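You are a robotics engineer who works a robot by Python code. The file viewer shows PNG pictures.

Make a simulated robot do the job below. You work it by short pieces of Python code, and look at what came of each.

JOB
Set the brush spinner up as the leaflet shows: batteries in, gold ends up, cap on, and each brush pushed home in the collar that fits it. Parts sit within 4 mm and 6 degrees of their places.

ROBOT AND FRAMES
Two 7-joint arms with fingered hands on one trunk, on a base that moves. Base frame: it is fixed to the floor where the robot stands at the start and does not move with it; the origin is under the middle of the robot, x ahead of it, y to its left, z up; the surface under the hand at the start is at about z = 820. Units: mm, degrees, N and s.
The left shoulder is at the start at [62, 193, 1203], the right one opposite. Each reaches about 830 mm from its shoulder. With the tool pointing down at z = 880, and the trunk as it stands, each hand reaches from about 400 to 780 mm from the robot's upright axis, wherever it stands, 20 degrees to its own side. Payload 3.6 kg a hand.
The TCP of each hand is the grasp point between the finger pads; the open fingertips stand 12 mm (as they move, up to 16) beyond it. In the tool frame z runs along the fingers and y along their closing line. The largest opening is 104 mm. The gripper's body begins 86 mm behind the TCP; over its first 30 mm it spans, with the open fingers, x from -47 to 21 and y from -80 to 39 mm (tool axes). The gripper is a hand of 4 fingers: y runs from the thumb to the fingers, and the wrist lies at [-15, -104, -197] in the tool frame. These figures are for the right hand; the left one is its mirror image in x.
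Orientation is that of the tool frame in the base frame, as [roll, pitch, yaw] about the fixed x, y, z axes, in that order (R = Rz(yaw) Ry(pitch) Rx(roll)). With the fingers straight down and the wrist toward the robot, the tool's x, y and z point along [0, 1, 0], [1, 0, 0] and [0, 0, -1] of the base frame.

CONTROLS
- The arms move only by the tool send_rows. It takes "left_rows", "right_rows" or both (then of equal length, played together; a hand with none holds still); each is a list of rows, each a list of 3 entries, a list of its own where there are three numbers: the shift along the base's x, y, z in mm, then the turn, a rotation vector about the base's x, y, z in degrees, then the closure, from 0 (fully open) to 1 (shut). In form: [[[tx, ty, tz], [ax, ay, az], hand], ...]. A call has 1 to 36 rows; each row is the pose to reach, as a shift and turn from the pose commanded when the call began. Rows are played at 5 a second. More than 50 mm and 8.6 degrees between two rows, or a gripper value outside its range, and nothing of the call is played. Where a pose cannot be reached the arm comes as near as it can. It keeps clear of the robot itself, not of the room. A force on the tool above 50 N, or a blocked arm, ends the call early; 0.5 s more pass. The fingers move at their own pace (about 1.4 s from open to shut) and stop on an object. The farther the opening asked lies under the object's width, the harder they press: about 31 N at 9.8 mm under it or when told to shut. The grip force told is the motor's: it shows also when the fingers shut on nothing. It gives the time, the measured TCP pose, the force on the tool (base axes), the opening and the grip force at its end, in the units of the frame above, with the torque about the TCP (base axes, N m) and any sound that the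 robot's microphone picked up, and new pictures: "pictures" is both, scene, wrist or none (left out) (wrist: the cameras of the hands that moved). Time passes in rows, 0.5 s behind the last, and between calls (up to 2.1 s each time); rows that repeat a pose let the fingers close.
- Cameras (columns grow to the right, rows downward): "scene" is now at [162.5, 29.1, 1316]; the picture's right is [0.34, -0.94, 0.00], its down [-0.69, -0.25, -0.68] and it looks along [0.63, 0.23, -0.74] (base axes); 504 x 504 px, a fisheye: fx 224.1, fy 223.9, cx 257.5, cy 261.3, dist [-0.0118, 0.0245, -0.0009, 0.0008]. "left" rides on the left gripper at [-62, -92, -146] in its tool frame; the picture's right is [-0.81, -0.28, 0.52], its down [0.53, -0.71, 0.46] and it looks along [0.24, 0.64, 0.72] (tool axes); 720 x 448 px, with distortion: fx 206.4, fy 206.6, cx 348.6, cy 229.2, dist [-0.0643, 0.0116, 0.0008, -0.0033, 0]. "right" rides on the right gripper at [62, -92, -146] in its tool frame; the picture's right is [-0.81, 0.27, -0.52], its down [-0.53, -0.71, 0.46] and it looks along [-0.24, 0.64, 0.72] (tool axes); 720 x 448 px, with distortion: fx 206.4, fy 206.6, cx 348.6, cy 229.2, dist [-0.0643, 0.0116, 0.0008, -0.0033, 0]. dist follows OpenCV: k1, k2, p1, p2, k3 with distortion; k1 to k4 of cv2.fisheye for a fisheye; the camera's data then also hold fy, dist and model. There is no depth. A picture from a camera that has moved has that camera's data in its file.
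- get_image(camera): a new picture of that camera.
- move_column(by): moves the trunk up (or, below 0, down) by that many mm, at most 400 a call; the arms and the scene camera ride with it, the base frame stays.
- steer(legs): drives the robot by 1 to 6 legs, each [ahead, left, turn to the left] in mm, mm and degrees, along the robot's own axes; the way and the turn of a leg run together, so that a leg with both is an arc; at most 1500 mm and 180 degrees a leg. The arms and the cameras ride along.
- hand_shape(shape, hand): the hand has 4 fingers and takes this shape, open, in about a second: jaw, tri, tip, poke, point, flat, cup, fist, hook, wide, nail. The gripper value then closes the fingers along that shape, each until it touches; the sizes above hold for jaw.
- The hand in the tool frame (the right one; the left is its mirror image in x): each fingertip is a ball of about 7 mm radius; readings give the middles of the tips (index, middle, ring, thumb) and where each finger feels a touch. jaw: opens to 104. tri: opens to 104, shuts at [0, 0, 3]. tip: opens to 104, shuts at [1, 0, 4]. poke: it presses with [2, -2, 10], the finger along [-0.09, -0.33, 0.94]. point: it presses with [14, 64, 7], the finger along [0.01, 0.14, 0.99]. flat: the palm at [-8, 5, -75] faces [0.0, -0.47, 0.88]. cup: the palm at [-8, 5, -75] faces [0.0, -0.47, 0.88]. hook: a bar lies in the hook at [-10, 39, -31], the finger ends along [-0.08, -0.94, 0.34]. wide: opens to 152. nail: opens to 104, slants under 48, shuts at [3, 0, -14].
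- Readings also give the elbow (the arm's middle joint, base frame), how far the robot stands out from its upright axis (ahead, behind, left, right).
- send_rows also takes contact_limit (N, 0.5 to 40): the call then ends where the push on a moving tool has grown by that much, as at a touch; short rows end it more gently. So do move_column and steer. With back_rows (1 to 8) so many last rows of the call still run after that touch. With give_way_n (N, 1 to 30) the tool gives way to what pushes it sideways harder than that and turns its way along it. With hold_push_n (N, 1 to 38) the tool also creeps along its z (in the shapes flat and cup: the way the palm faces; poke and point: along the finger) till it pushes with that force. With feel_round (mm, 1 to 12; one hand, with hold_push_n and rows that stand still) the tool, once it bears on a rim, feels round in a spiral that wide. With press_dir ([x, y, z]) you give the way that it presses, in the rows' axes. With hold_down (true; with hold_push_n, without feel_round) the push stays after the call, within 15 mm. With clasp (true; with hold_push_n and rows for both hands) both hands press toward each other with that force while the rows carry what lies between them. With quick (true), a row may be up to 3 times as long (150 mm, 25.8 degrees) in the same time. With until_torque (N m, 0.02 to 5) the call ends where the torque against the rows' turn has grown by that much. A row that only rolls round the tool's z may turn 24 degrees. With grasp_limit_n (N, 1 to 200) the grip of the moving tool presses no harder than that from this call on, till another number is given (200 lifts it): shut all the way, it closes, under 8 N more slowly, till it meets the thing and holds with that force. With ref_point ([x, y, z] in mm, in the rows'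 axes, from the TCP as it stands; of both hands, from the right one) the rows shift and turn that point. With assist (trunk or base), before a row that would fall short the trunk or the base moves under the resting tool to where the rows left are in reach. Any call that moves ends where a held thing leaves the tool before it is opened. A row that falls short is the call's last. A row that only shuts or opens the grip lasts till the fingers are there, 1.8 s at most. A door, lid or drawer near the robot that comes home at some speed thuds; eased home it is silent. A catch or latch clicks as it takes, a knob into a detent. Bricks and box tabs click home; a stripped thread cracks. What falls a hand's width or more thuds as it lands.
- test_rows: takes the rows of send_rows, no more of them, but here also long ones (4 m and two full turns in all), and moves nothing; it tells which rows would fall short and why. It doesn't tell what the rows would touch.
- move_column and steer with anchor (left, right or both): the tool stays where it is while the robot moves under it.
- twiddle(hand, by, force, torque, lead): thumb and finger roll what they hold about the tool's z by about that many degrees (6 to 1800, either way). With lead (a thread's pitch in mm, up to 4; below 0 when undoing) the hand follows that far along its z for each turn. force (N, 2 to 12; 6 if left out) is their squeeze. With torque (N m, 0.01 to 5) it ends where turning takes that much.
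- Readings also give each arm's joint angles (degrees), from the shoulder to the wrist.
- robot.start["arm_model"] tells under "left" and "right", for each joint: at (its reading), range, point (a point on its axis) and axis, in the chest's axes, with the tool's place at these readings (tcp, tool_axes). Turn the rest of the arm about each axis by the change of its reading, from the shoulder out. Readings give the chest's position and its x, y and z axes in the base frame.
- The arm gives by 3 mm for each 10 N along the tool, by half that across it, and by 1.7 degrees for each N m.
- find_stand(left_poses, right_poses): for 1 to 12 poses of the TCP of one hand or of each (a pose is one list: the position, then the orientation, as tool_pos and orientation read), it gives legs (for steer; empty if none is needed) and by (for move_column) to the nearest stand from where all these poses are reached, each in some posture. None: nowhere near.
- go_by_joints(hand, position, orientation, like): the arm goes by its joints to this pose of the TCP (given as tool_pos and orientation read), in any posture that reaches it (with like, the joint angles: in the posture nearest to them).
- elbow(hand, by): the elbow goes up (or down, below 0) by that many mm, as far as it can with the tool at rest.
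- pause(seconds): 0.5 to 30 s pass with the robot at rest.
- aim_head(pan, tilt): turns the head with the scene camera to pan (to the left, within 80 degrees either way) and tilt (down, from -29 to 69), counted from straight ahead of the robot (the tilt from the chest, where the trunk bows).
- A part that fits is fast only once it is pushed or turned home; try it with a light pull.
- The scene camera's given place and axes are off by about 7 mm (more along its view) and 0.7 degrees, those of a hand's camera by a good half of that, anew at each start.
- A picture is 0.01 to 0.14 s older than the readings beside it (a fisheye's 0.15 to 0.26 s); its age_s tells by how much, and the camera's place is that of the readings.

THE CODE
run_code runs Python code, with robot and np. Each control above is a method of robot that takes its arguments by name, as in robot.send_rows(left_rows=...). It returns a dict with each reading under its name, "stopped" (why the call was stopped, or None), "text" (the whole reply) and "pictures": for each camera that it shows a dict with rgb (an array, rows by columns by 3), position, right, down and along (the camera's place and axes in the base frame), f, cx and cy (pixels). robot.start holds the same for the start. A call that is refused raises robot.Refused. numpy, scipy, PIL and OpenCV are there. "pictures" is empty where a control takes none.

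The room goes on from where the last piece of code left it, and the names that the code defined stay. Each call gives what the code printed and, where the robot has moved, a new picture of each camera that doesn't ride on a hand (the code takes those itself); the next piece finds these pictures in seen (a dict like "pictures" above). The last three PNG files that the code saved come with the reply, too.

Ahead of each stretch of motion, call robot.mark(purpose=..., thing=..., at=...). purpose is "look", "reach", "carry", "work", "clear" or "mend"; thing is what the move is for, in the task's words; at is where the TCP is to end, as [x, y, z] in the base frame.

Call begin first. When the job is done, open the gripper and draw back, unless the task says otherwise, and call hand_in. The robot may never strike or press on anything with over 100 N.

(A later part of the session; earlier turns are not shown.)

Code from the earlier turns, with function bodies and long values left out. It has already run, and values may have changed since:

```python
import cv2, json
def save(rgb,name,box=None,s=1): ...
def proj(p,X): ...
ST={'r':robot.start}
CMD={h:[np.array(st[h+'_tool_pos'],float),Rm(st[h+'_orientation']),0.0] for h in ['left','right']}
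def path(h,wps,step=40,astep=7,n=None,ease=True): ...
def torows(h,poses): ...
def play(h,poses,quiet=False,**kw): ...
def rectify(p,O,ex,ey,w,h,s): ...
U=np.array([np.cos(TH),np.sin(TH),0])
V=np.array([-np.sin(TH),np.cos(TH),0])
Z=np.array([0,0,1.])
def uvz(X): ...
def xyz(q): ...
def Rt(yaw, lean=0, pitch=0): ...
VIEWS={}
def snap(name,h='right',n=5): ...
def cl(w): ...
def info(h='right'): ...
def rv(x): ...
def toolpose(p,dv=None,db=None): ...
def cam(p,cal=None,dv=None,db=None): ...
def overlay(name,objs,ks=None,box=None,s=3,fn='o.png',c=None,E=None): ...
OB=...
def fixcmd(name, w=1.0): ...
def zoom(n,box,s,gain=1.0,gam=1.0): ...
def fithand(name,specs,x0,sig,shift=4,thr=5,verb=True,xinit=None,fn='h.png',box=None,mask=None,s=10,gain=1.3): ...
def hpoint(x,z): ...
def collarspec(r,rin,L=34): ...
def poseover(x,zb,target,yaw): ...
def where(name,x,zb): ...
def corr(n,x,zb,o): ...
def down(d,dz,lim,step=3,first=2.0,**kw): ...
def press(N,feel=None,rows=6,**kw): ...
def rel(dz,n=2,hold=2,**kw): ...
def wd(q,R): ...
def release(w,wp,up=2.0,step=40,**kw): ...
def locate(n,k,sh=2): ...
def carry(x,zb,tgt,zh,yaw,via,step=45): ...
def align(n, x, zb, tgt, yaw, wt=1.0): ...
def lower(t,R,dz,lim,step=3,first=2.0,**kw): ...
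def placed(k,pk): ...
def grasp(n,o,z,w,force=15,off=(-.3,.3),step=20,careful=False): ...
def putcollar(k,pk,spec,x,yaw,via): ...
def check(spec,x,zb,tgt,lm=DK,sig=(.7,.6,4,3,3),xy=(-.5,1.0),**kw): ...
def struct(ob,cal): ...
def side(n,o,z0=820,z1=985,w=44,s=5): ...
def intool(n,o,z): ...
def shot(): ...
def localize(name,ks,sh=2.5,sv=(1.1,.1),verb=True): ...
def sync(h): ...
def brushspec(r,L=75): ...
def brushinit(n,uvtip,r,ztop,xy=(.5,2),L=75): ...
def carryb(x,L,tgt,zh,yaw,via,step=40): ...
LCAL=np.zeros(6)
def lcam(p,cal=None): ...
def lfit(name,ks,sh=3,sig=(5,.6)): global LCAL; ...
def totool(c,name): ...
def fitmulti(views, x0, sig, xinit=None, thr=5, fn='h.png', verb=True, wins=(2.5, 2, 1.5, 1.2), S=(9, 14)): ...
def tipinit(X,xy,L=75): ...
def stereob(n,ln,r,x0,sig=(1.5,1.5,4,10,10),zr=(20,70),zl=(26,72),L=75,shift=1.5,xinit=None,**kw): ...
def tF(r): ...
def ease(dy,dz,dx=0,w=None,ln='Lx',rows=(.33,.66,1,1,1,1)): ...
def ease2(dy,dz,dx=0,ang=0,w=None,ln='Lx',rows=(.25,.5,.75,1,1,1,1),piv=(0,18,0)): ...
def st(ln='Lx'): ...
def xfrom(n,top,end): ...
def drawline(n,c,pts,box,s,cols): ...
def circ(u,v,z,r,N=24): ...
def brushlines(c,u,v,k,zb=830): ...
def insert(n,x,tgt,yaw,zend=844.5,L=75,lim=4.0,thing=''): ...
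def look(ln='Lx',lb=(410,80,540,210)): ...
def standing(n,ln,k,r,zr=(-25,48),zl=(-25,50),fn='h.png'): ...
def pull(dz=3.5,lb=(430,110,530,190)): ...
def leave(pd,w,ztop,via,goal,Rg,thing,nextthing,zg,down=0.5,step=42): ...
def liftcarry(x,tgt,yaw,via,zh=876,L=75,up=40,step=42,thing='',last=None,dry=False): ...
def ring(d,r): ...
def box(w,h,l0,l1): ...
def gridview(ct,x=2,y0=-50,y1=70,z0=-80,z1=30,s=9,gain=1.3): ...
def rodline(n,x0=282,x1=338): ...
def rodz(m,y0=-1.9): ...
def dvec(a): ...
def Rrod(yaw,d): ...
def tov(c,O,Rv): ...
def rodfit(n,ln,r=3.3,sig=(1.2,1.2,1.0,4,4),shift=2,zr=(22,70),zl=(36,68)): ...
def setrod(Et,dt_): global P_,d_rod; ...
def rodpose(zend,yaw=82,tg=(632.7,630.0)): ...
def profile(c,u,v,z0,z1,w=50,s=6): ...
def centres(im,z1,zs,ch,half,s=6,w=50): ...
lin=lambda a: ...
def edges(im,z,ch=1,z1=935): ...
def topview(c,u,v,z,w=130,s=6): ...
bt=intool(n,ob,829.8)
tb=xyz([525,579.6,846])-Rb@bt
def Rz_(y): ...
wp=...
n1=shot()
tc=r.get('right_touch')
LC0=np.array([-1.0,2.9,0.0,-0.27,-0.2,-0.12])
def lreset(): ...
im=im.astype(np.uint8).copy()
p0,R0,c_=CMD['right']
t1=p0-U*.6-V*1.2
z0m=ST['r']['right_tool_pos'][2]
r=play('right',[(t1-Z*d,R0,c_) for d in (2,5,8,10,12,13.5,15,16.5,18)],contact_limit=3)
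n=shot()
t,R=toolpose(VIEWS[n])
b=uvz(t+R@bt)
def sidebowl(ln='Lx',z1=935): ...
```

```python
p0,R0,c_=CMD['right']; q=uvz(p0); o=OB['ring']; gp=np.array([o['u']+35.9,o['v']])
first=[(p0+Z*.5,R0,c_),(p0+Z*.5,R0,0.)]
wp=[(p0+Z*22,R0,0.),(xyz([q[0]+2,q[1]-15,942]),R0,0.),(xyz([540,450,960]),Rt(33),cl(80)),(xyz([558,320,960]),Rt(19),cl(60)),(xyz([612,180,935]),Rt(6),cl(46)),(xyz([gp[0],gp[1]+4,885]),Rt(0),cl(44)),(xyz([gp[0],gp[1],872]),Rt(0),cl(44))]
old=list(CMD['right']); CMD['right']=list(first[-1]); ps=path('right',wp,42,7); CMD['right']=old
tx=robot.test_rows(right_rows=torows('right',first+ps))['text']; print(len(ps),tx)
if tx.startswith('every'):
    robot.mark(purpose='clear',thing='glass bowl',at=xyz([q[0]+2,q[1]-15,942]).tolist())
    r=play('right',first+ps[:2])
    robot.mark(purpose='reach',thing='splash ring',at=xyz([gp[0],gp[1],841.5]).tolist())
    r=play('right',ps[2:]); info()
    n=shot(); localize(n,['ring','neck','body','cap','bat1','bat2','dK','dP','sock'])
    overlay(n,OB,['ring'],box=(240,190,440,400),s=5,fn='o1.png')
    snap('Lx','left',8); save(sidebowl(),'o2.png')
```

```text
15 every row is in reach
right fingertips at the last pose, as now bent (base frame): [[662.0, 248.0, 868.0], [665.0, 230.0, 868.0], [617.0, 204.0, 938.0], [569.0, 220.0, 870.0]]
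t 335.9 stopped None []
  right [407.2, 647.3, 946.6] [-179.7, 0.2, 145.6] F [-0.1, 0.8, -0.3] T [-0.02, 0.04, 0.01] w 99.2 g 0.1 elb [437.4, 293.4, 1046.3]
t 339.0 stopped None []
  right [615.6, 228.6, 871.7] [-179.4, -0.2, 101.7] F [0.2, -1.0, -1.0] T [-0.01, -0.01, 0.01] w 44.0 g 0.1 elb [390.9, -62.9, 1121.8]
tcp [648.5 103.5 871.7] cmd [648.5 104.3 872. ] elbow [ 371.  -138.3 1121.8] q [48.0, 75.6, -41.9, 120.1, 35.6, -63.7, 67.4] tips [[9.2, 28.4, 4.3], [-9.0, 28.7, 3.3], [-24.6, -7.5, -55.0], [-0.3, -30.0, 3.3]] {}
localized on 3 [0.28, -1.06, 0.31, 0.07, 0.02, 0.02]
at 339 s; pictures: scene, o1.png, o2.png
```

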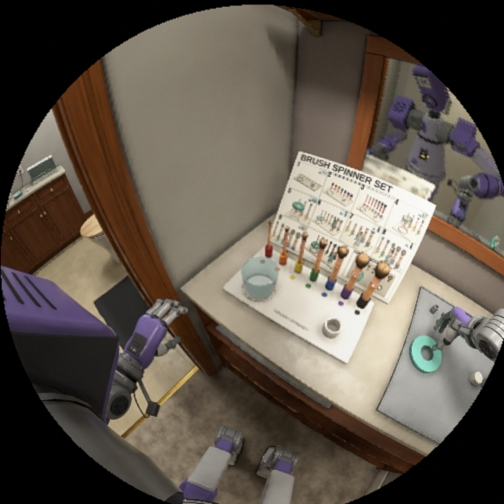

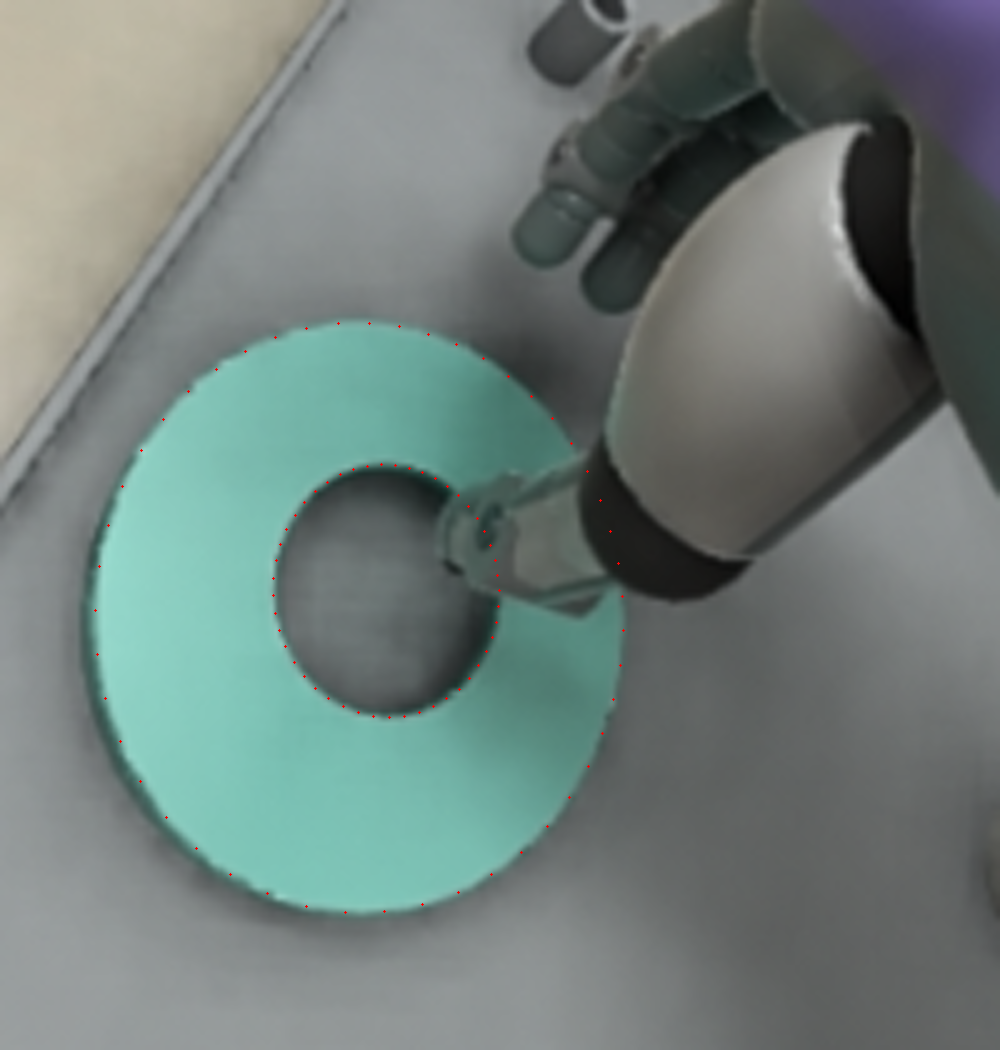

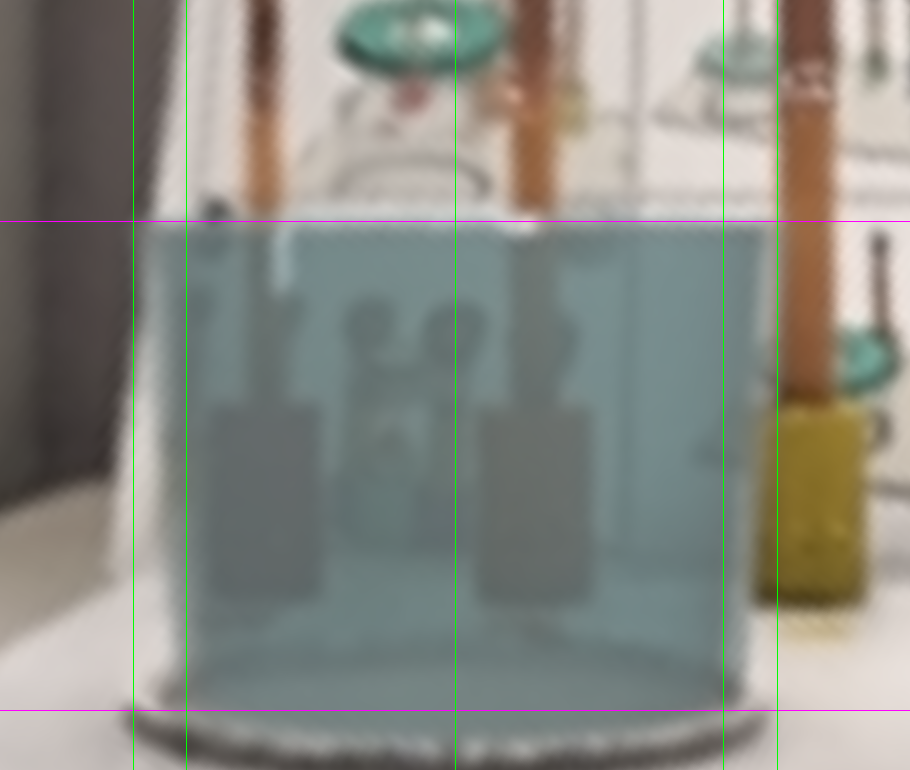

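```python
o=OB['ring']; ims=[]
for nm,c in (('Lx',lcam(VIEWS['Lx'])),('R96',cam(VIEWS['R96'])),('R76',cam(VIEWS['R76'])),('R85',cam(VIEWS['R85'])),('R86',cam(VIEWS['R86']))):
    try:
        im,e=profile(c,o['u'],o['v'],790,880,w=130,s=5); ims.append(np.clip(im*1.3,0,255)); print(nm,uvz(c['position']),proj(c,xyz([o['u'],o['v'],840])))
    except Exception as ex: print(nm,ex)
cands=[]
for k,p in VIEWS.items():
    if p.get('h')=='right':
        try:
            c=cam(p); d=xyz([o['u'],o['v'],838])-c['position']; px=proj(c,xyz([o['u'],o['v'],838]))[0]
            if 30<px[0]<690 and 30<px[1]<420 and d@c['along']>0: cands.append((round(np.degrees(np.arcsin(-d[2]/np.linalg.norm(d)))),round(np.linalg.norm(d)),k,np.round(px).tolist()))
        except Exception: pass
print(sorted(cands)[:14])
save(np.vstack([np.hstack(ims[:2]),np.hstack(ims[2:4])]),'o1.png')
save(zoom('R102',(270,265,330,315),14,1.3),'o2.png')
```

```text
Lx [162.9 528.1 903.9] [[1809.6 -562.1]]
R96 [648.3  -0.7 970.8] [[-12421.1   5100.6]]
R76 [ 673.4    4.  1057.5] [[-162.4  464.8]]
R85 [ 539.3  361.8 1115.3] [[427.6 417.9]]
R86 [ 540.3  365.  1084.5] [[436.6 422.9]]
[(29, 348, 'R35', [303.0, 109.0]), (31, 320, 'R19', [353.0, 157.0]), (33, 365, 'R34', [296.0, 127.0]), (36, 339, 'R18', [343.0, 173.0]), (46, 385, 'R85', [427.0, 418.0]), (48, 228, 'R40', [262.0, 175.0]), (52, 251, 'R39', [257.0, 193.0]), (54, 433, 'R1', [131.0, 193.0]), (62, 380, 'R3', [39.0, 312.0]), (66, 203, 'R113', [316.0, 307.0]), (66, 360, 'R8', [166.0, 273.0]), (71, 242, 'R52', [86.0, 415.0]), (72, 270, 'R58', [247.0, 412.0]), (72, 346, 'R9', [305.0, 407.0])]
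at 339 s; pictures: o1.png, o2.png
```

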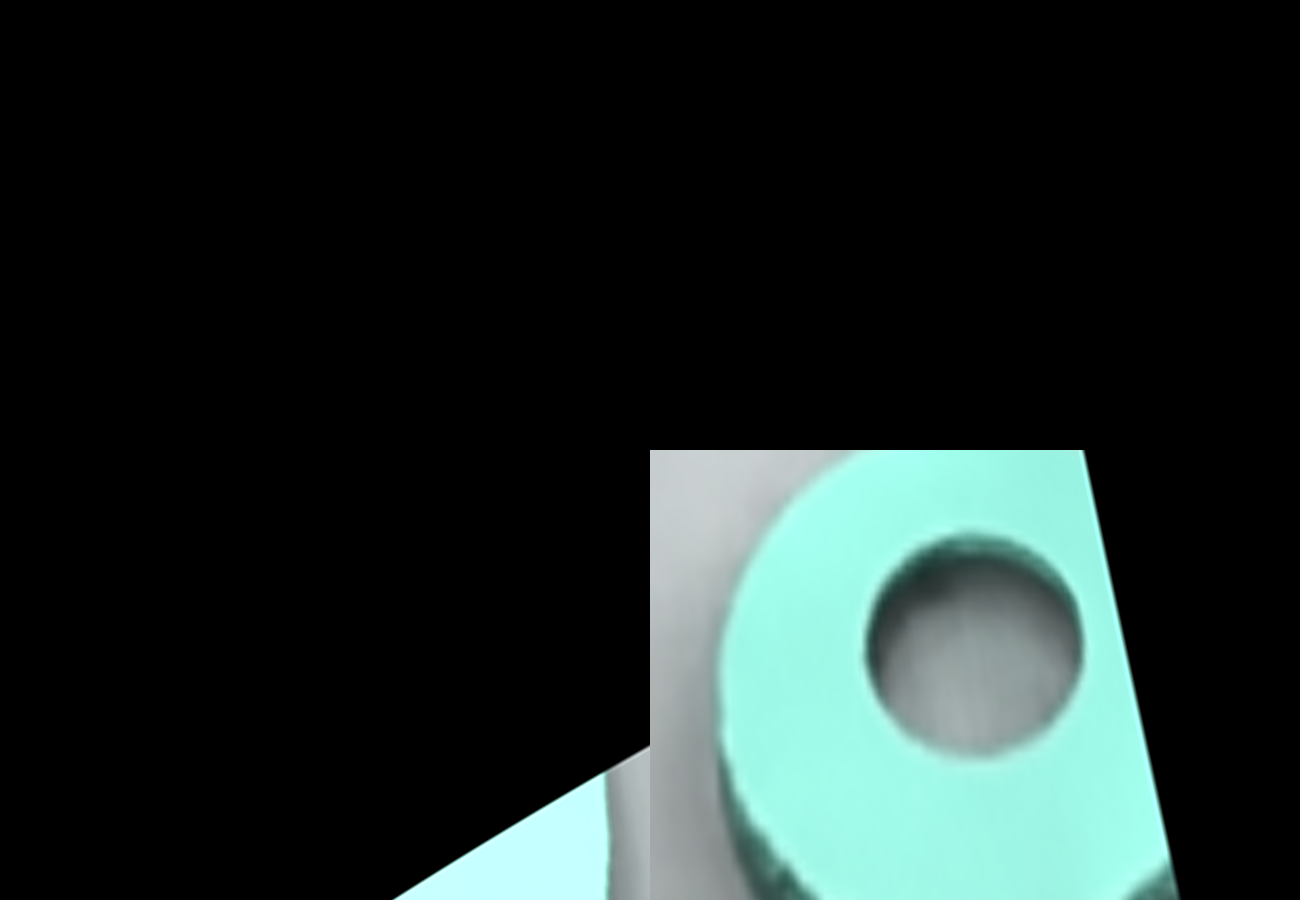

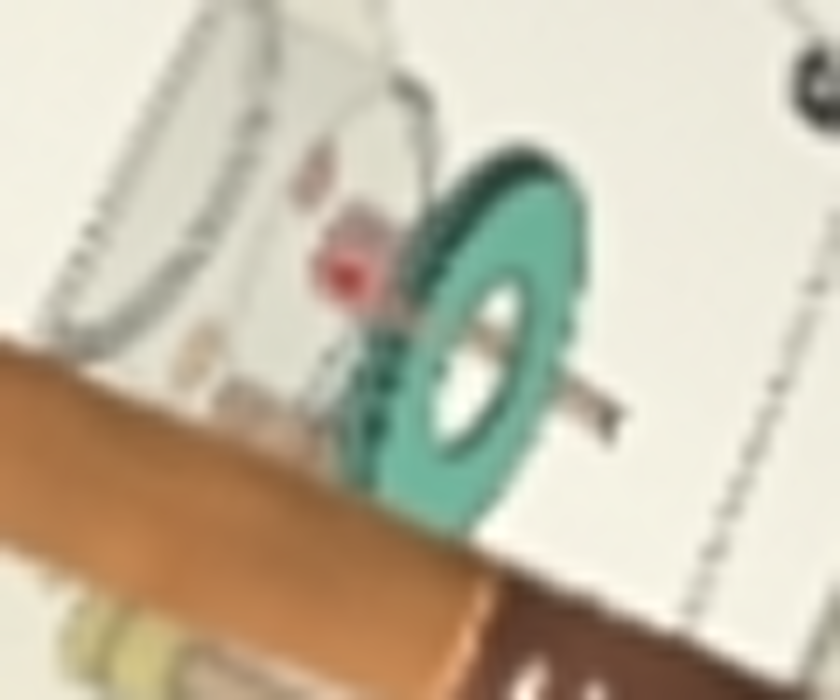

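```python
ims=[]
for k in('R35','R19','R40'):
    c=cam(VIEWS[k]); u0=o['u']-2.75; P=xyz([u0,o['v'],0]); d=P-c['position']; d[2]=0; d/=np.linalg.norm(d); e=np.array([-d[1],d[0],0])
    row=[]
    for off in(-50,22):
        im=np.clip(rectify(c,P+d*off+e*65+Z*875,-e,-Z,130,65,6)*1.3,0,255).astype(np.uint8).copy()
        for z in(830,843): cv2.line(im,(330,int((875-z)*6)),(450,int((875-z)*6)),(255,0,255),1)
        row.append(im)
    ims.append(np.hstack(row))
save(np.vstack(ims),'o1.png')
```

```text
at 339 s; pictures: o1.png
```

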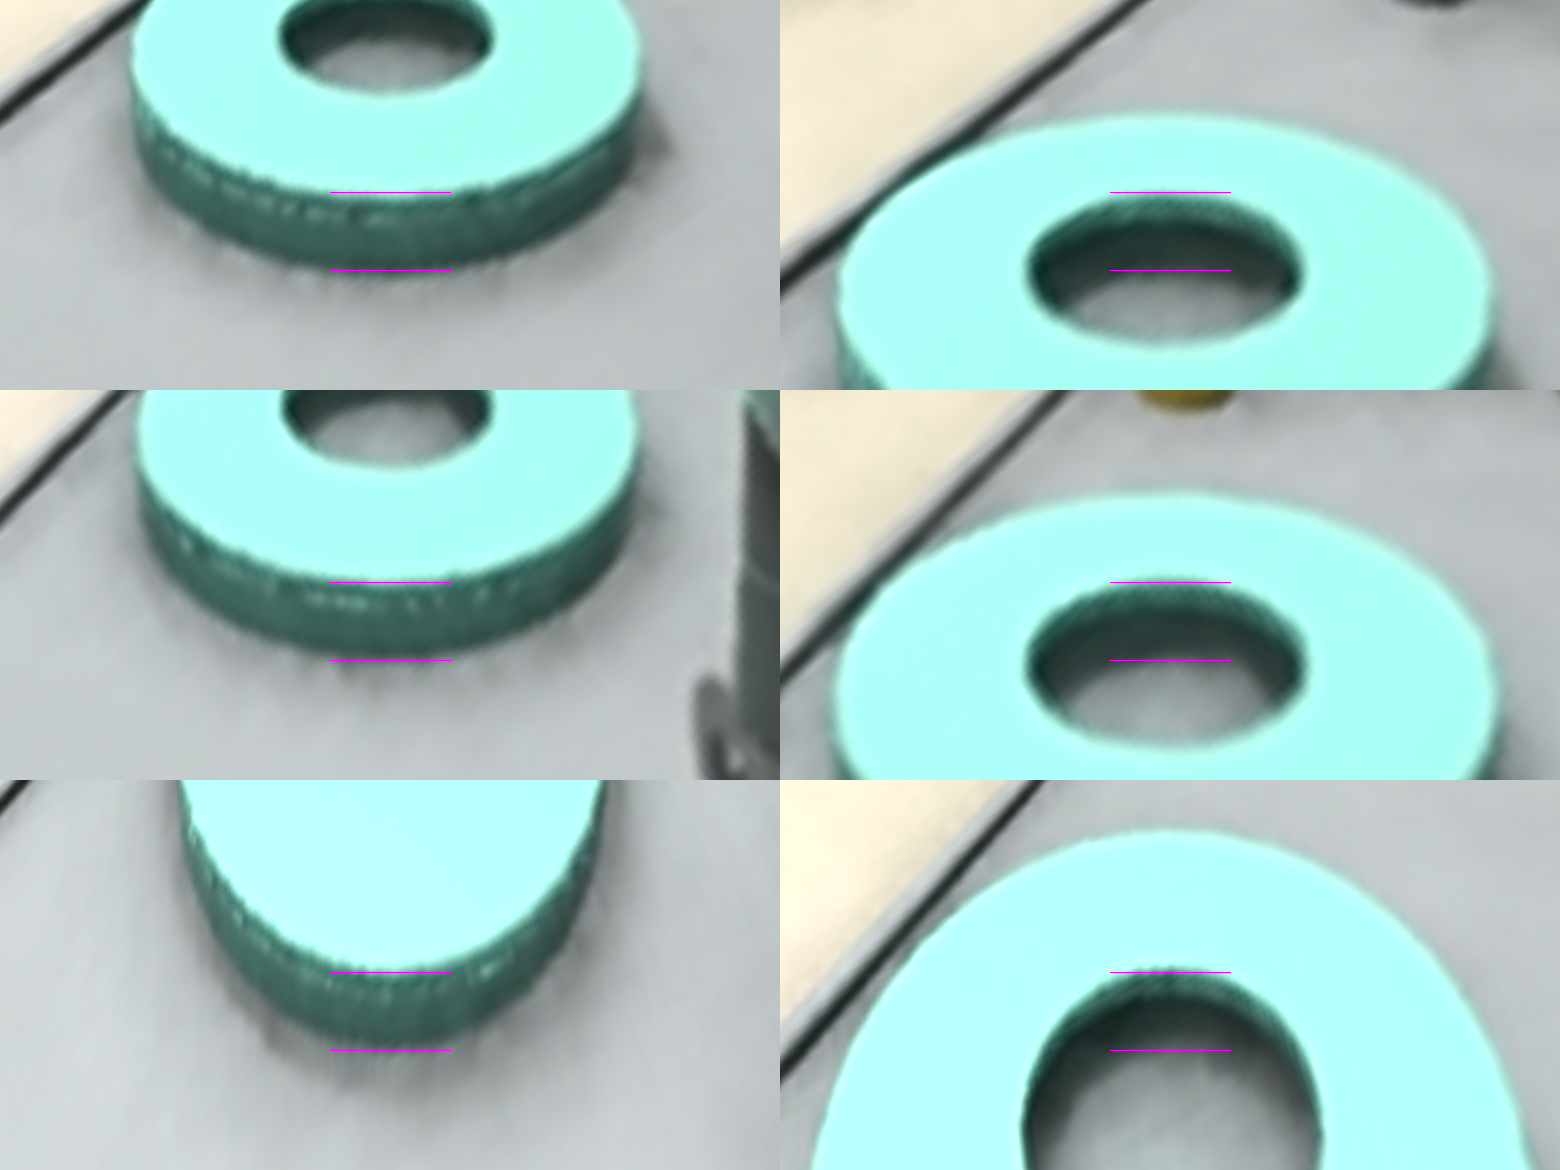

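```python
o=OB['ring']; gpo=dict(u=o['u']+35.6,v=o['v'])
r=grasp(n,gpo,843,18.5,force=16,off=(0,0),step=12)
n=shot(); localize(n,['neck','body','cap','dK','dP','sock','ring'])
overlay(n,OB,['ring'],box=(240,190,440,400),s=5,fn='o1.png'); rt=intool(n,o,843); print(rt)
```

```text
offset [ 0.7 -2.6  0.2] [0.17, 0.66, 0.35]
t 341.2 stopped None []
  right [615.3, 229.6, 843.0] [-179.5, -0.2, 101.2] F [0.1, 0.3, 0.0] T [-0.03, 0.0, 0.01] w 25.7 g 15.9 elb [388.9, -52.6, 1104.2]
tcp [648.4 104.6 843. ] cmd [648.2 104.3 843. ] elbow [ 371.1 -127.8 1104.2] q [45.8, 72.4, -43.2, 117.7, 30.9, -62.5, 69.1] tips [[8.4, 18.2, 3.2], [-8.2, 18.6, 3.4], [-25.0, -7.2, -59.7], [0.1, -18.2, 2.5]] {'right_touch': [[8.7, 14.2, 2.3], [-6.3, 13.3, 3.4], None, [0.5, -12.9, 2.5]]}
localized on 3 [-1.0, -1.0, -0.21, 0.32, 0.05, 0.01]
[ -0.7 -35.    1. ]
at 341 s; pictures: scene, o1.png
```

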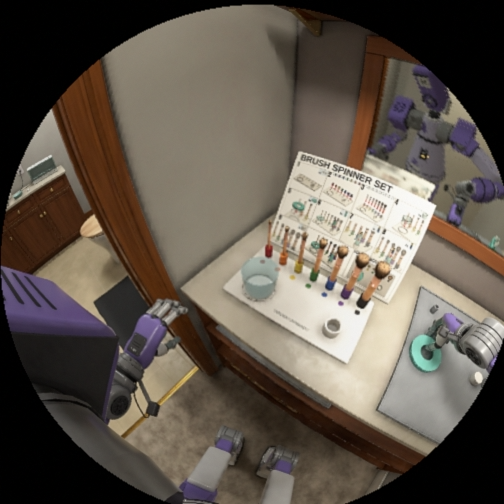

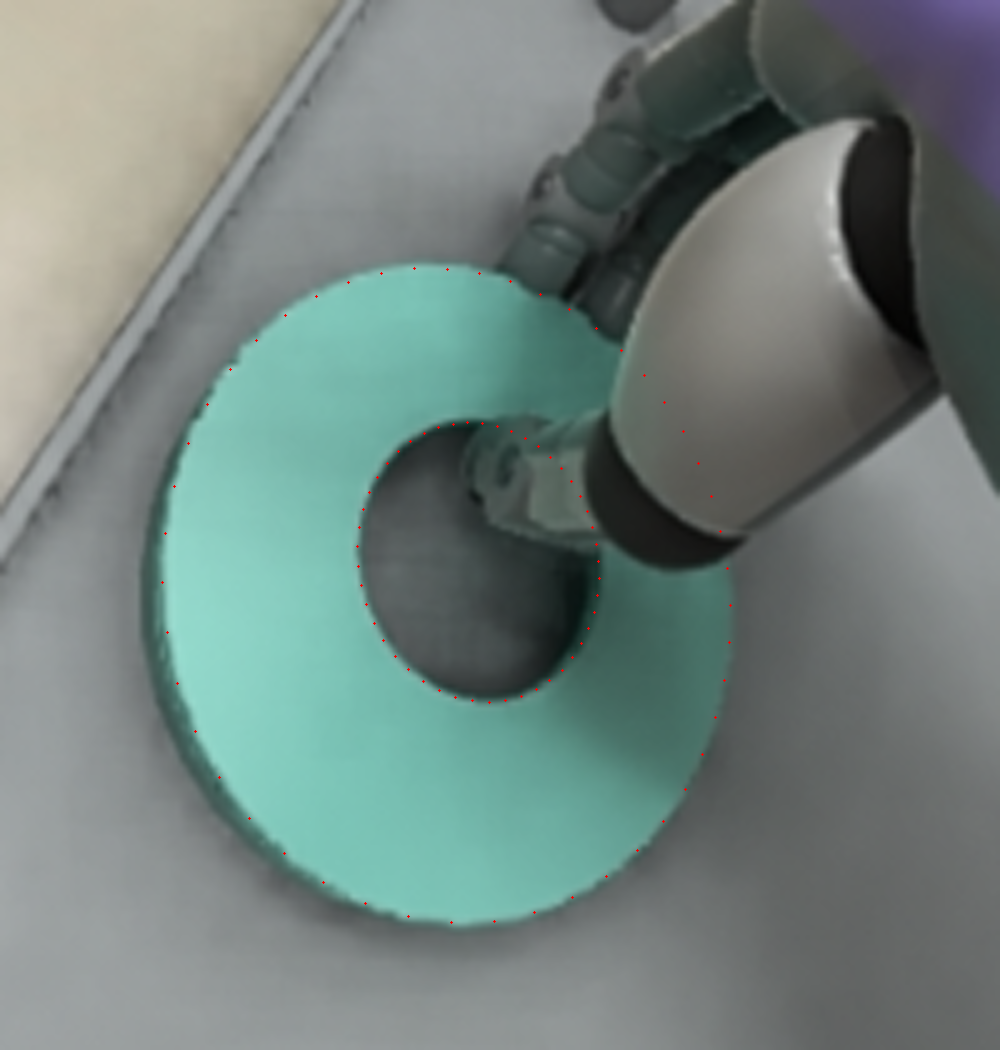

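```python
fixcmd(n); p0,R0,c_=CMD['right']; Rq=lambda y: rv(Z*y)@R0
Rb=Rq(42); tb=xyz([524.8,578.5,929])-Rb@rt; print(uvz(tb))
wp=[(p0+Z*14,R0,None),(xyz([642,115,895]),Rq(1),None),(xyz([600,210,945]),Rq(10),None),(xyz([558,330,958]),Rq(21),None),(xyz([543,470,955]),Rq(34),None),(tb+Z*10-V*18,Rb,None),(tb,Rb,None)]
ps=[(p0+Z*4,R0,c_)]+path('right',wp,38,6); tx=robot.test_rows(right_rows=torows('right',ps))['text']; print(len(ps),tx)
if tx.startswith('every'):
    robot.mark(purpose='carry',thing='splash ring onto the bowl',at=(tb-Z*20.5).tolist())
    r=play('right',ps); info()
    n=shot(); snap('Lx','left',10); localize(n,['dY','dG','dB','dP','green','blue','yellow']); lreset(); _=lfit('Lx',['green','blue','purple','yellow','sock'],sig=(2,.25))
    t,R=toolpose(VIEWS[n]); b=uvz(t+R@rt); print('ring top centre',b)
    OB['ring2']=dict(OB['ring'],u=b[0],v=b[1],z0=b[2]-13,z1=b[2]); OB['bowl2']=dict(OB['bowl'],u=524.8,v=578.5,z0=833.5,z1=903.3)
    overlay(n,OB,['ring2','bowl2','seat'],box=(230,190,450,400),s=5,fn='o1.png')
    save(sidebowl(z1=950),'o2.png')
```

```text
offset [-0.7  0.6  0.7] [0.23, -0.06, -0.49]
[550.4 602.3 929.7]
18 every row is in reach
right fingertips at the last pose, as now bent (base frame): [[425.0, 720.0, 926.0], [439.0, 711.0, 926.0], [438.0, 680.0, 989.0], [411.0, 686.0, 927.0]]
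t 345.2 stopped None []
  right [419.7, 701.2, 929.7] [-179.6, -0.1, 143.4] F [0.1, 0.9, -0.1] T [0.03, 0.01, 0.0] w 23.6 g 16.0 elb [416.4, 335.2, 1055.7]
tcp [549.  605.4 929.7] cmd [550.4 602.3 929.7] elbow [ 474.   247.1 1055.7] q [84.1, -1.6, -67.0, 85.9, 27.9, -84.0, 48.0] tips [[8.4, 17.4, 3.9], [-9.1, 19.1, 3.7], [-24.9, -4.5, -66.3], [0.1, -18.2, 2.5]] {'right_touch': [[8.6, 14.5, 3.1], [-7.3, 14.7, 3.1], None, [0.1, -12.8, 2.0]]}
localized on 6 [0.68, -0.44, 0.54, 0.0, -0.02, 0.02]
left cam [-1.78, 3.29, -0.24, -0.27, -0.25, -0.17] n 181 med 0.13
ring top centre [524.  580.  929.6]
at 345 s; pictures: scene, o1.png, o2.png
```

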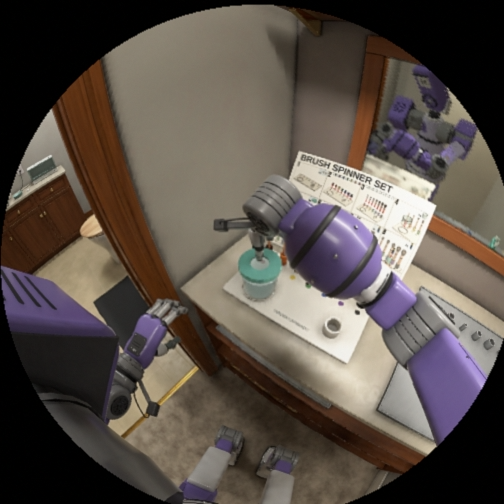

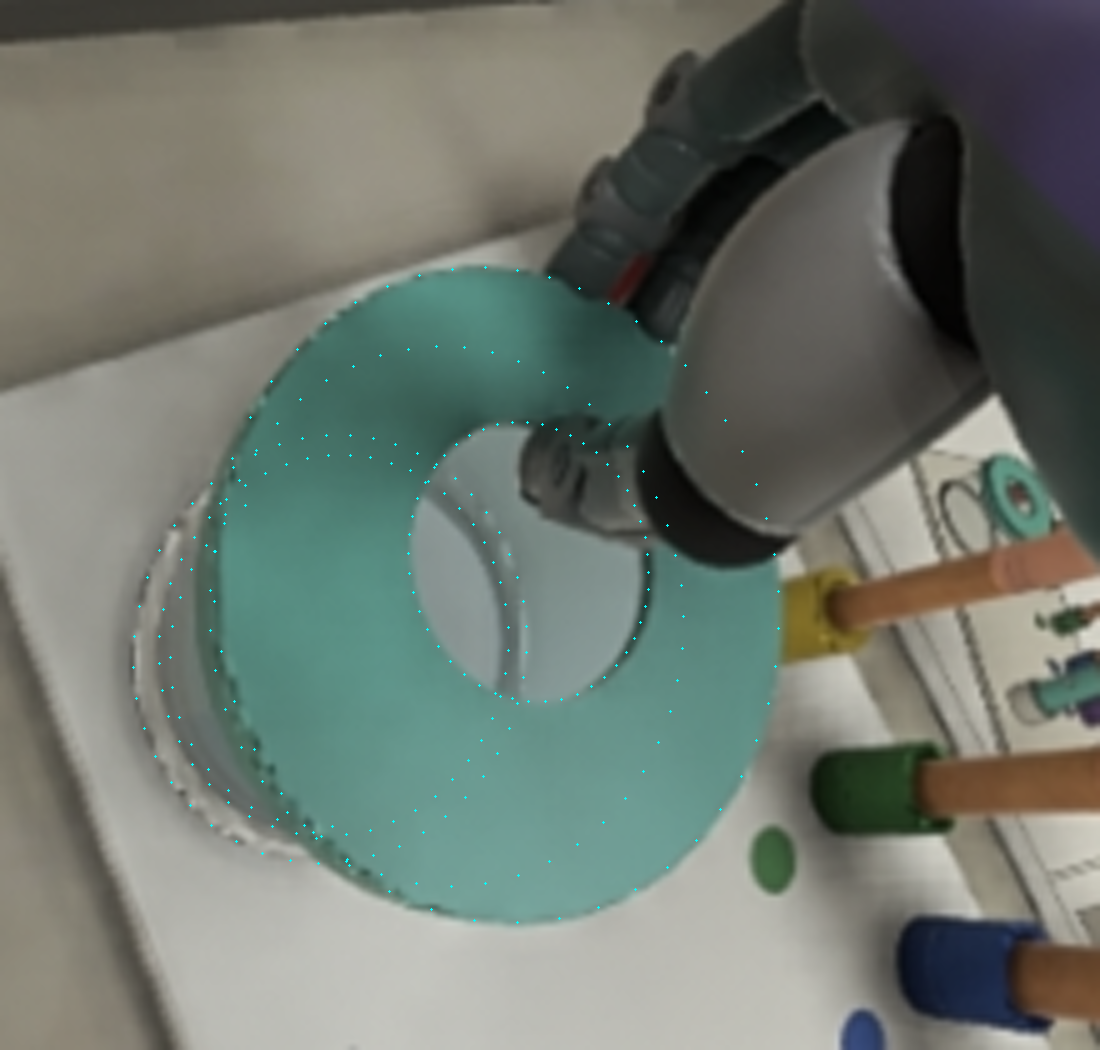

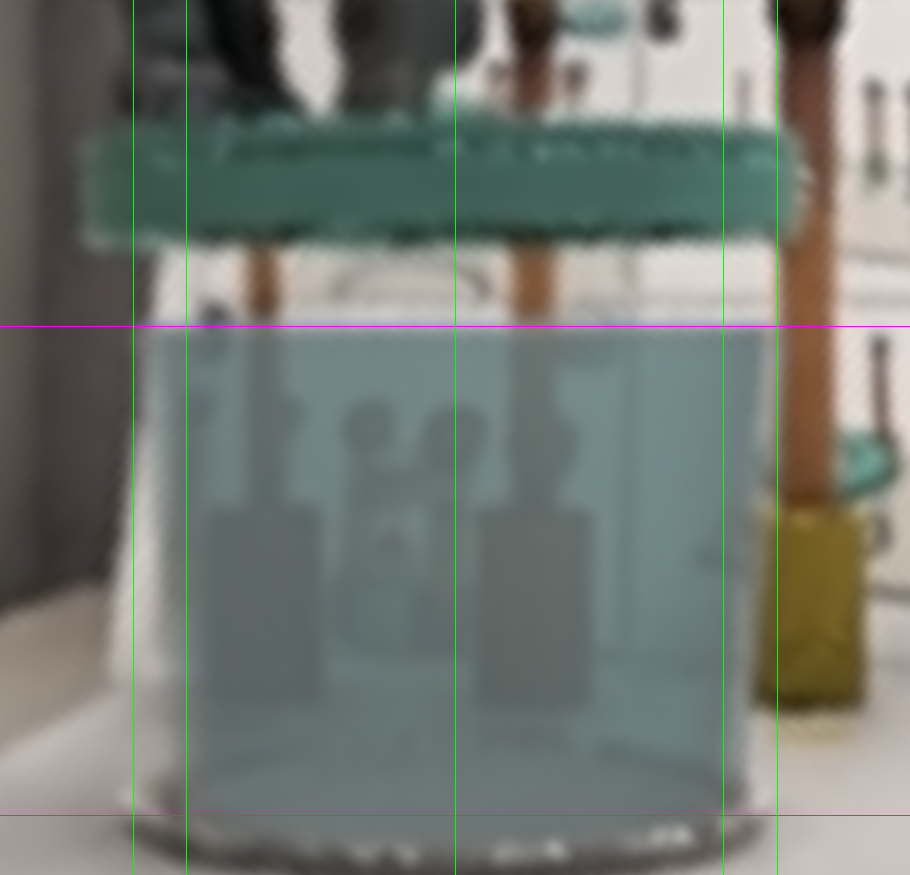

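```python
print(n,[ (k,np.round(uvz(VIEWS[k]['tcp'])).tolist()) for k in ['R108','R109','R110','R111','R112']])
def tv(k,u,v,z,gain):
    im=np.clip((topview(cam(VIEWS[k]),u,v,z,110,7)-40)*gain,0,255).astype(np.uint8).copy()
    for r_ in(35,40): cv2.circle(im,(385,385),int(r_*7),(255,0,0),1)
    return im
save(np.hstack([tv('R108',566.4,-248.1,833.8,2.2),tv(n,525,579.6,837.5,1.6)]),'o1.png')
save(np.hstack([tv('R112',525,579.6,837.5,1.6),tv('R112',525,579.6,903.3,1.6)]),'o2.png')
```

```text
R115 [('R108', [564.0, -248.0, 933.0]), ('R109', [564.0, -248.0, 891.0]), ('R110', [564.0, -248.0, 906.0]), ('R111', [524.0, 579.0, 909.0]), ('R112', [523.0, 577.0, 893.0])]
at 345 s; pictures: o1.png, o2.png
```

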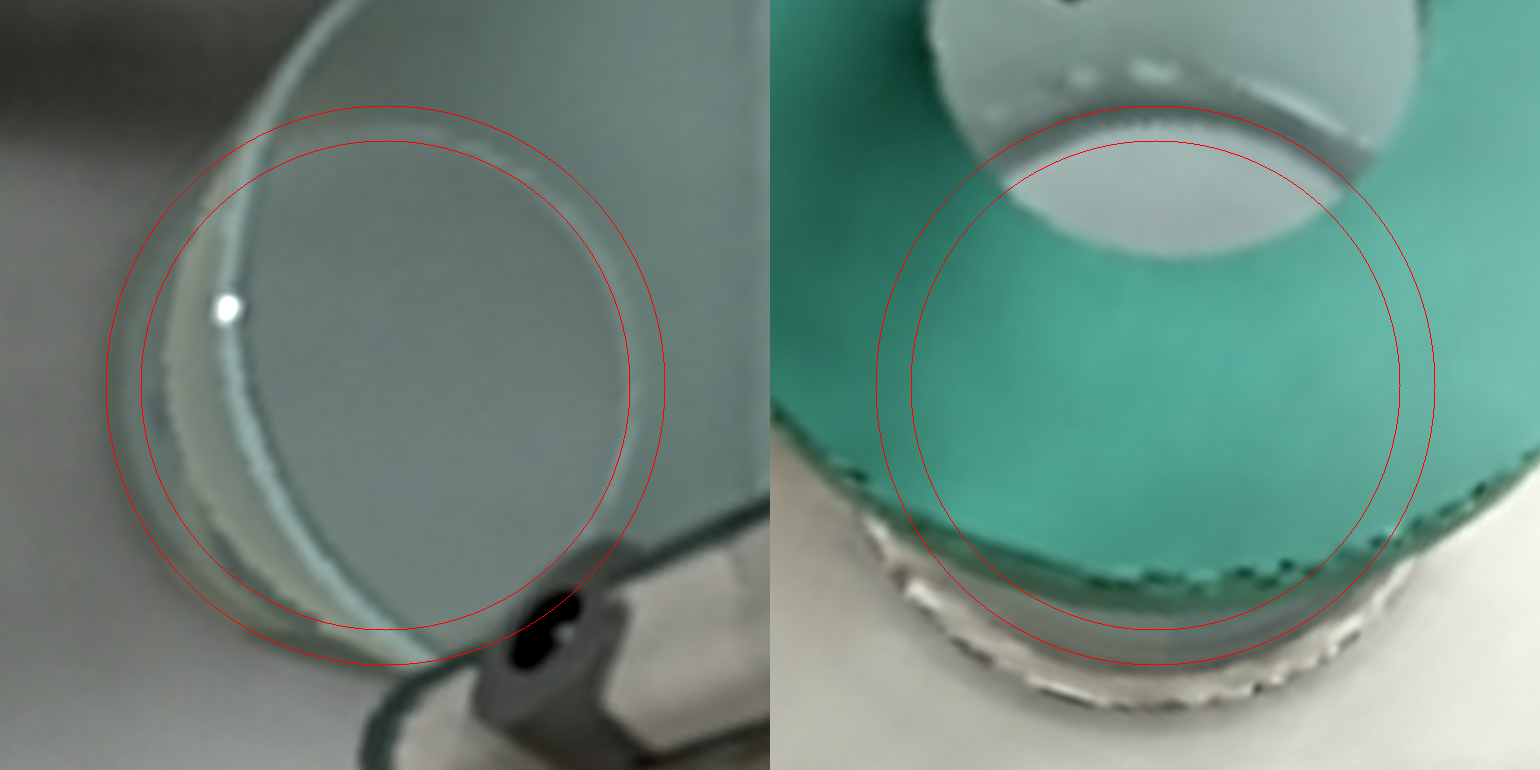

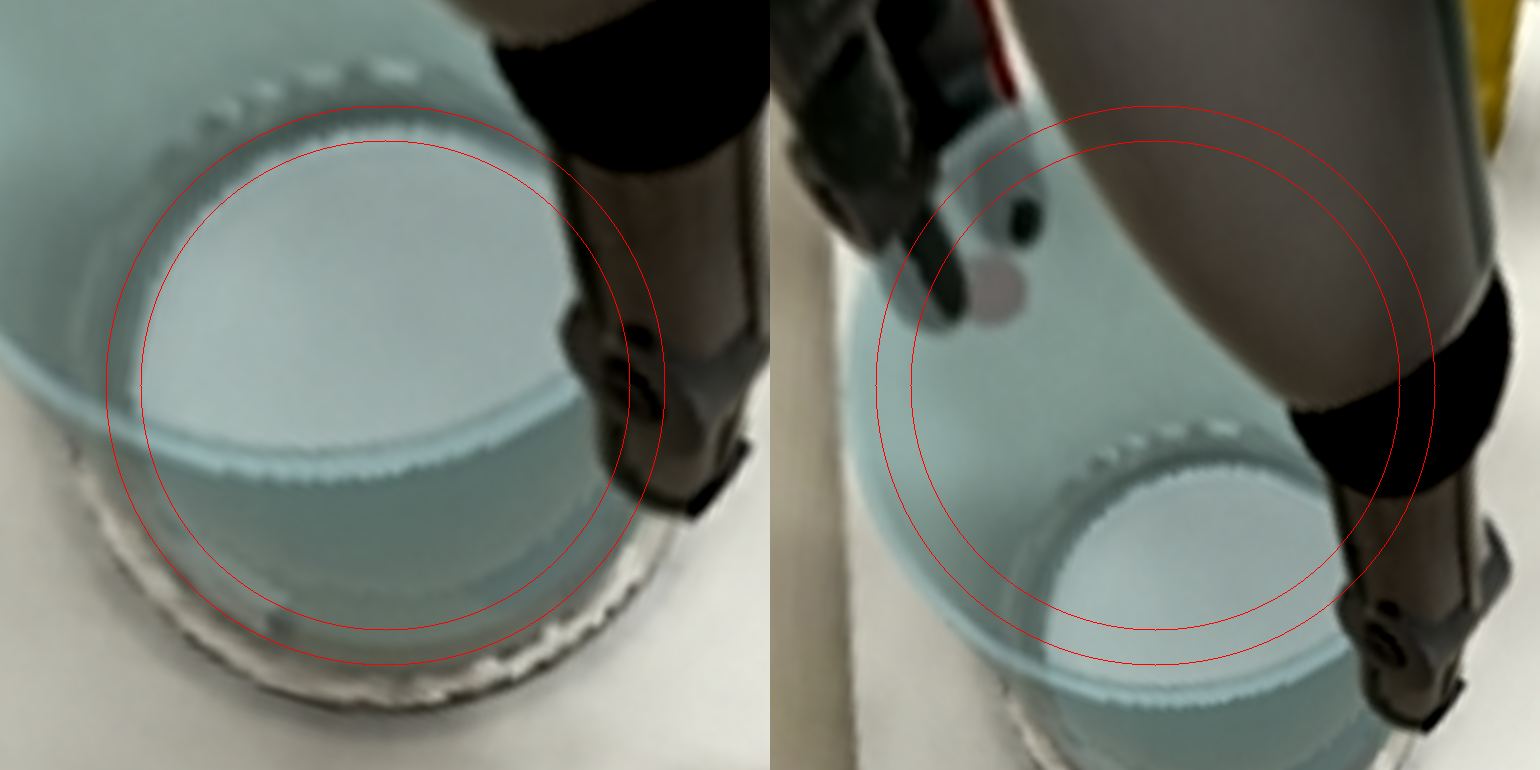

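```python
p0,R0,c_=CMD['right']; t1=p0+U*1.3-V*2.4; z0m=ST['r']['right_tool_pos'][2]
r=play('right',[(t1-Z*d,R0,c_) for d in (2,5,8,11,13,15,17,19,21,22.5,24,25.5)],contact_limit=3.5); info(); print('ring top z',929.6-(z0m-r['right_tool_pos'][2]))
n=shot(); snap('Lx','left',10); localize(n,['dY','dG','dB','dP','green','blue','yellow'])
t,R=toolpose(VIEWS[n]); b=uvz(t+R@rt); print('ring top centre',b)
OB['ring2']=dict(OB['ring'],u=b[0],v=b[1],z0=b[2]-13,z1=b[2])
overlay(n,OB,['ring2','seat'],box=(230,190,450,400),s=5,fn='o1.png')
save(sidebowl(z1=950),'o2.png')
```

```text
t 348.3 stopped stopped in row 12 (right hand): the force on the tool changed by as much as was asked; the commanded pose now lies on the row's line, as far along as the tool got []
  right [423.6, 698.0, 907.5] [-179.7, -0.1, 143.3] F [0.8, -0.1, 1.4] T [0.0, 0.0, 0.02] w 23.6 g 16.4 elb [416.9, 325.0, 1042.9]
tcp [552.2 601.5 907.5] cmd [552.2 601.5 907.5] elbow [ 472.5  237.  1042.9] q [82.7, -0.5, -68.8, 85.2, 26.9, -81.0, 48.7] tips [[8.4, 17.4, 3.9], [-8.7, 18.2, 3.3], [-24.9, -4.3, -66.3], [-0.3, -18.4, 2.8]] {'right_touch': [[8.5, 14.0, 5.1], [-8.0, 14.9, 2.0], None, [1.1, -13.1, 3.3]]}
ring top z 907.4
localized on 6 [0.05, -0.64, -0.21, -0.0, 0.01, -0.02]
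ring top centre [526.2 577.1 906.4]
at 348 s; pictures: scene, o1.png, o2.png
```

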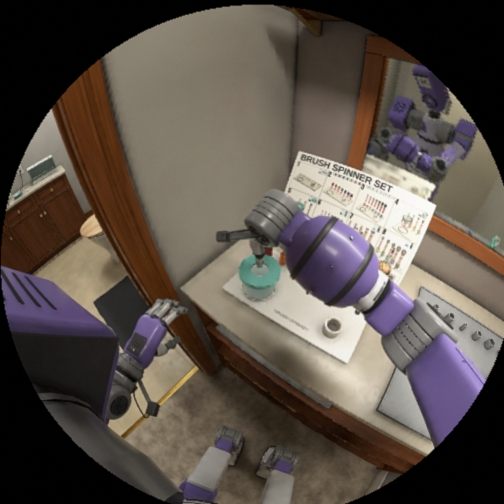

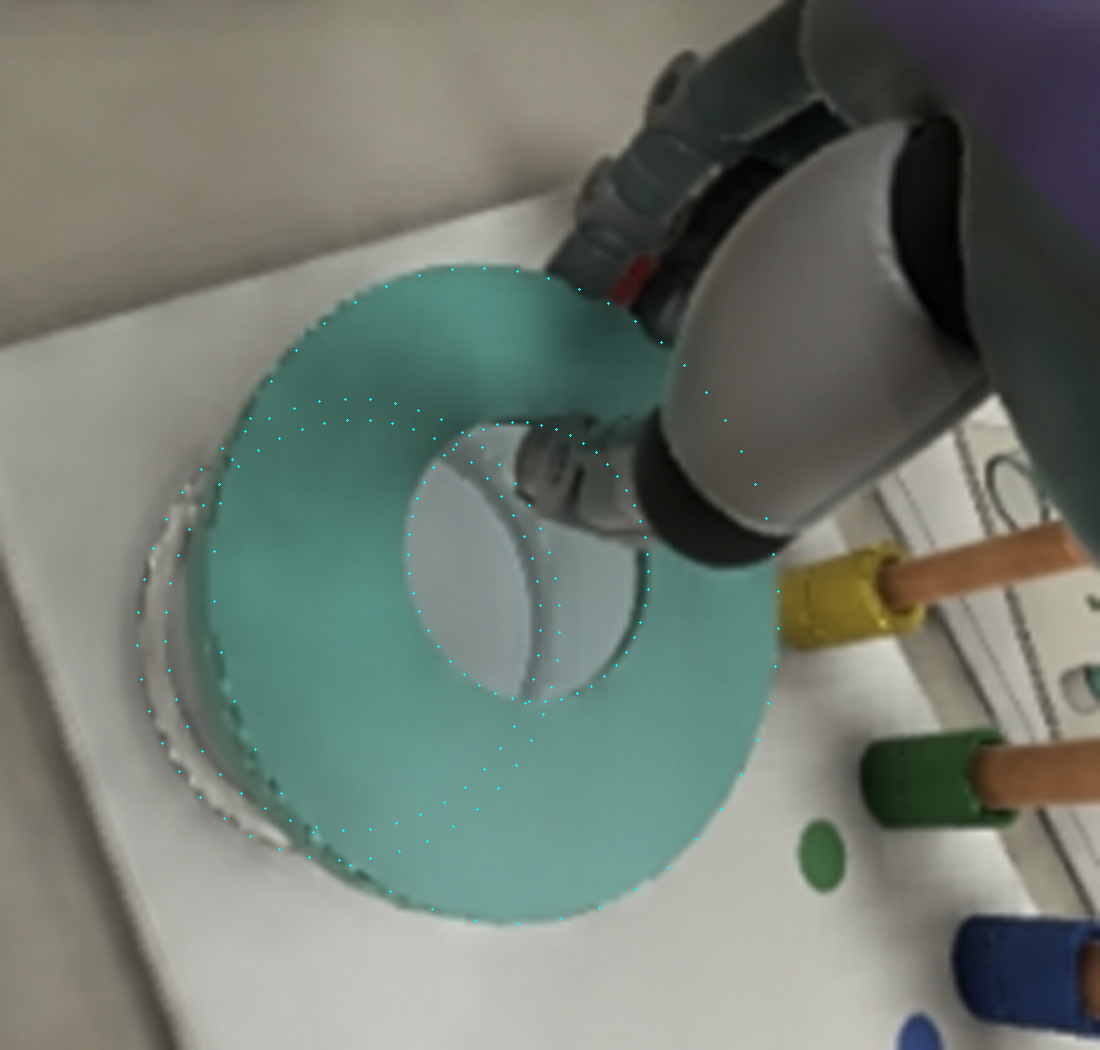

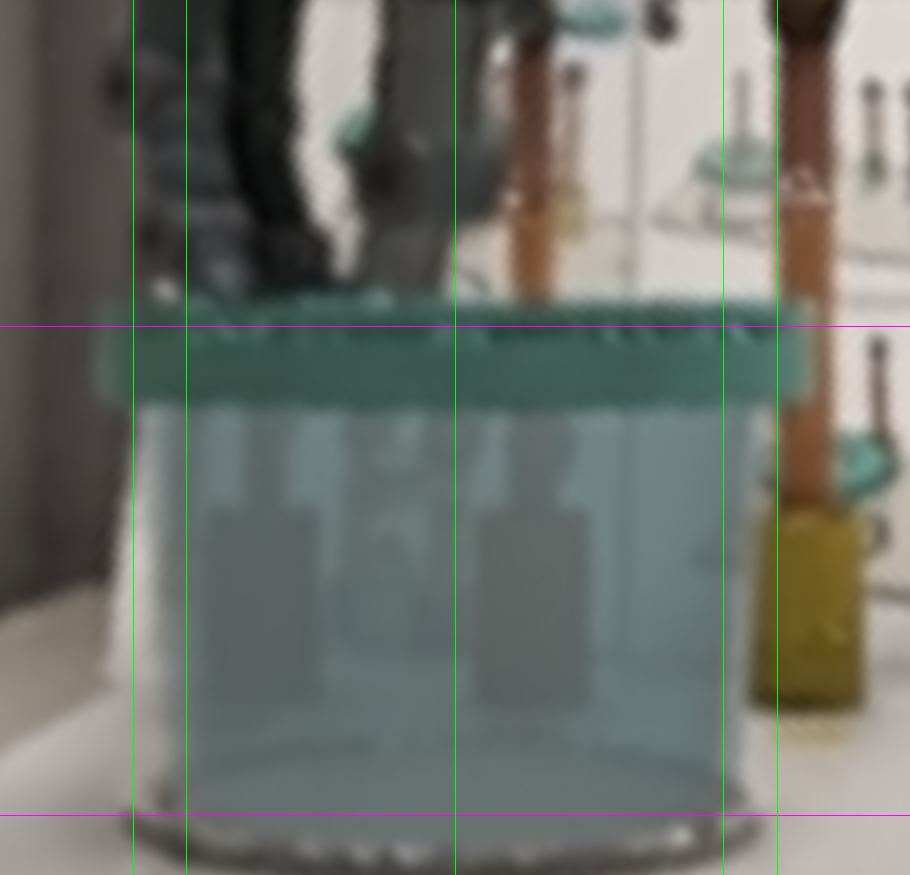

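```python
robot.mark(purpose='work',thing='press the splash ring down on the bowl',at=CMD['right'][0].tolist())
zb=ST['r']['right_tool_pos'][2]; pd=CMD['right'][0].copy()
r=rel(-3.5,n=3,hold=2); info(); print(r['right_tool_pos'][2]-zb)
snap('Ly','left',10); save(np.hstack([sidebowl('Lx',950)[250:450],sidebowl('Ly',950)[250:450]]),'o2.png')
```

```text
t 349.4 stopped None []
  right [423.4, 697.4, 906.7] [-179.8, -0.2, 143.3] F [0.0, 1.0, 6.1] T [0.01, 0.01, 0.01] w 23.9 g 16.3 elb [413.8, 324.7, 1043.4]
mean F [-0.42, 0.48, 5.43]
tcp [551.8 600.9 906.7] cmd [552.2 601.5 904. ] elbow [ 469.4  237.3 1043.4] q [82.6, -0.4, -68.8, 85.2, 26.8, -80.7, 48.7] tips [[8.4, 17.4, 3.9], [-8.7, 18.2, 3.3], [-24.9, -4.3, -66.3], [-0.3, -18.4, 2.8]] {'right_touch': [[7.8, 14.0, 3.8], [-8.1, 14.3, 3.1], None, [1.2, -13.7, 3.4]]}
-0.7999999999999545
at 349 s; pictures: scene, o2.png
```

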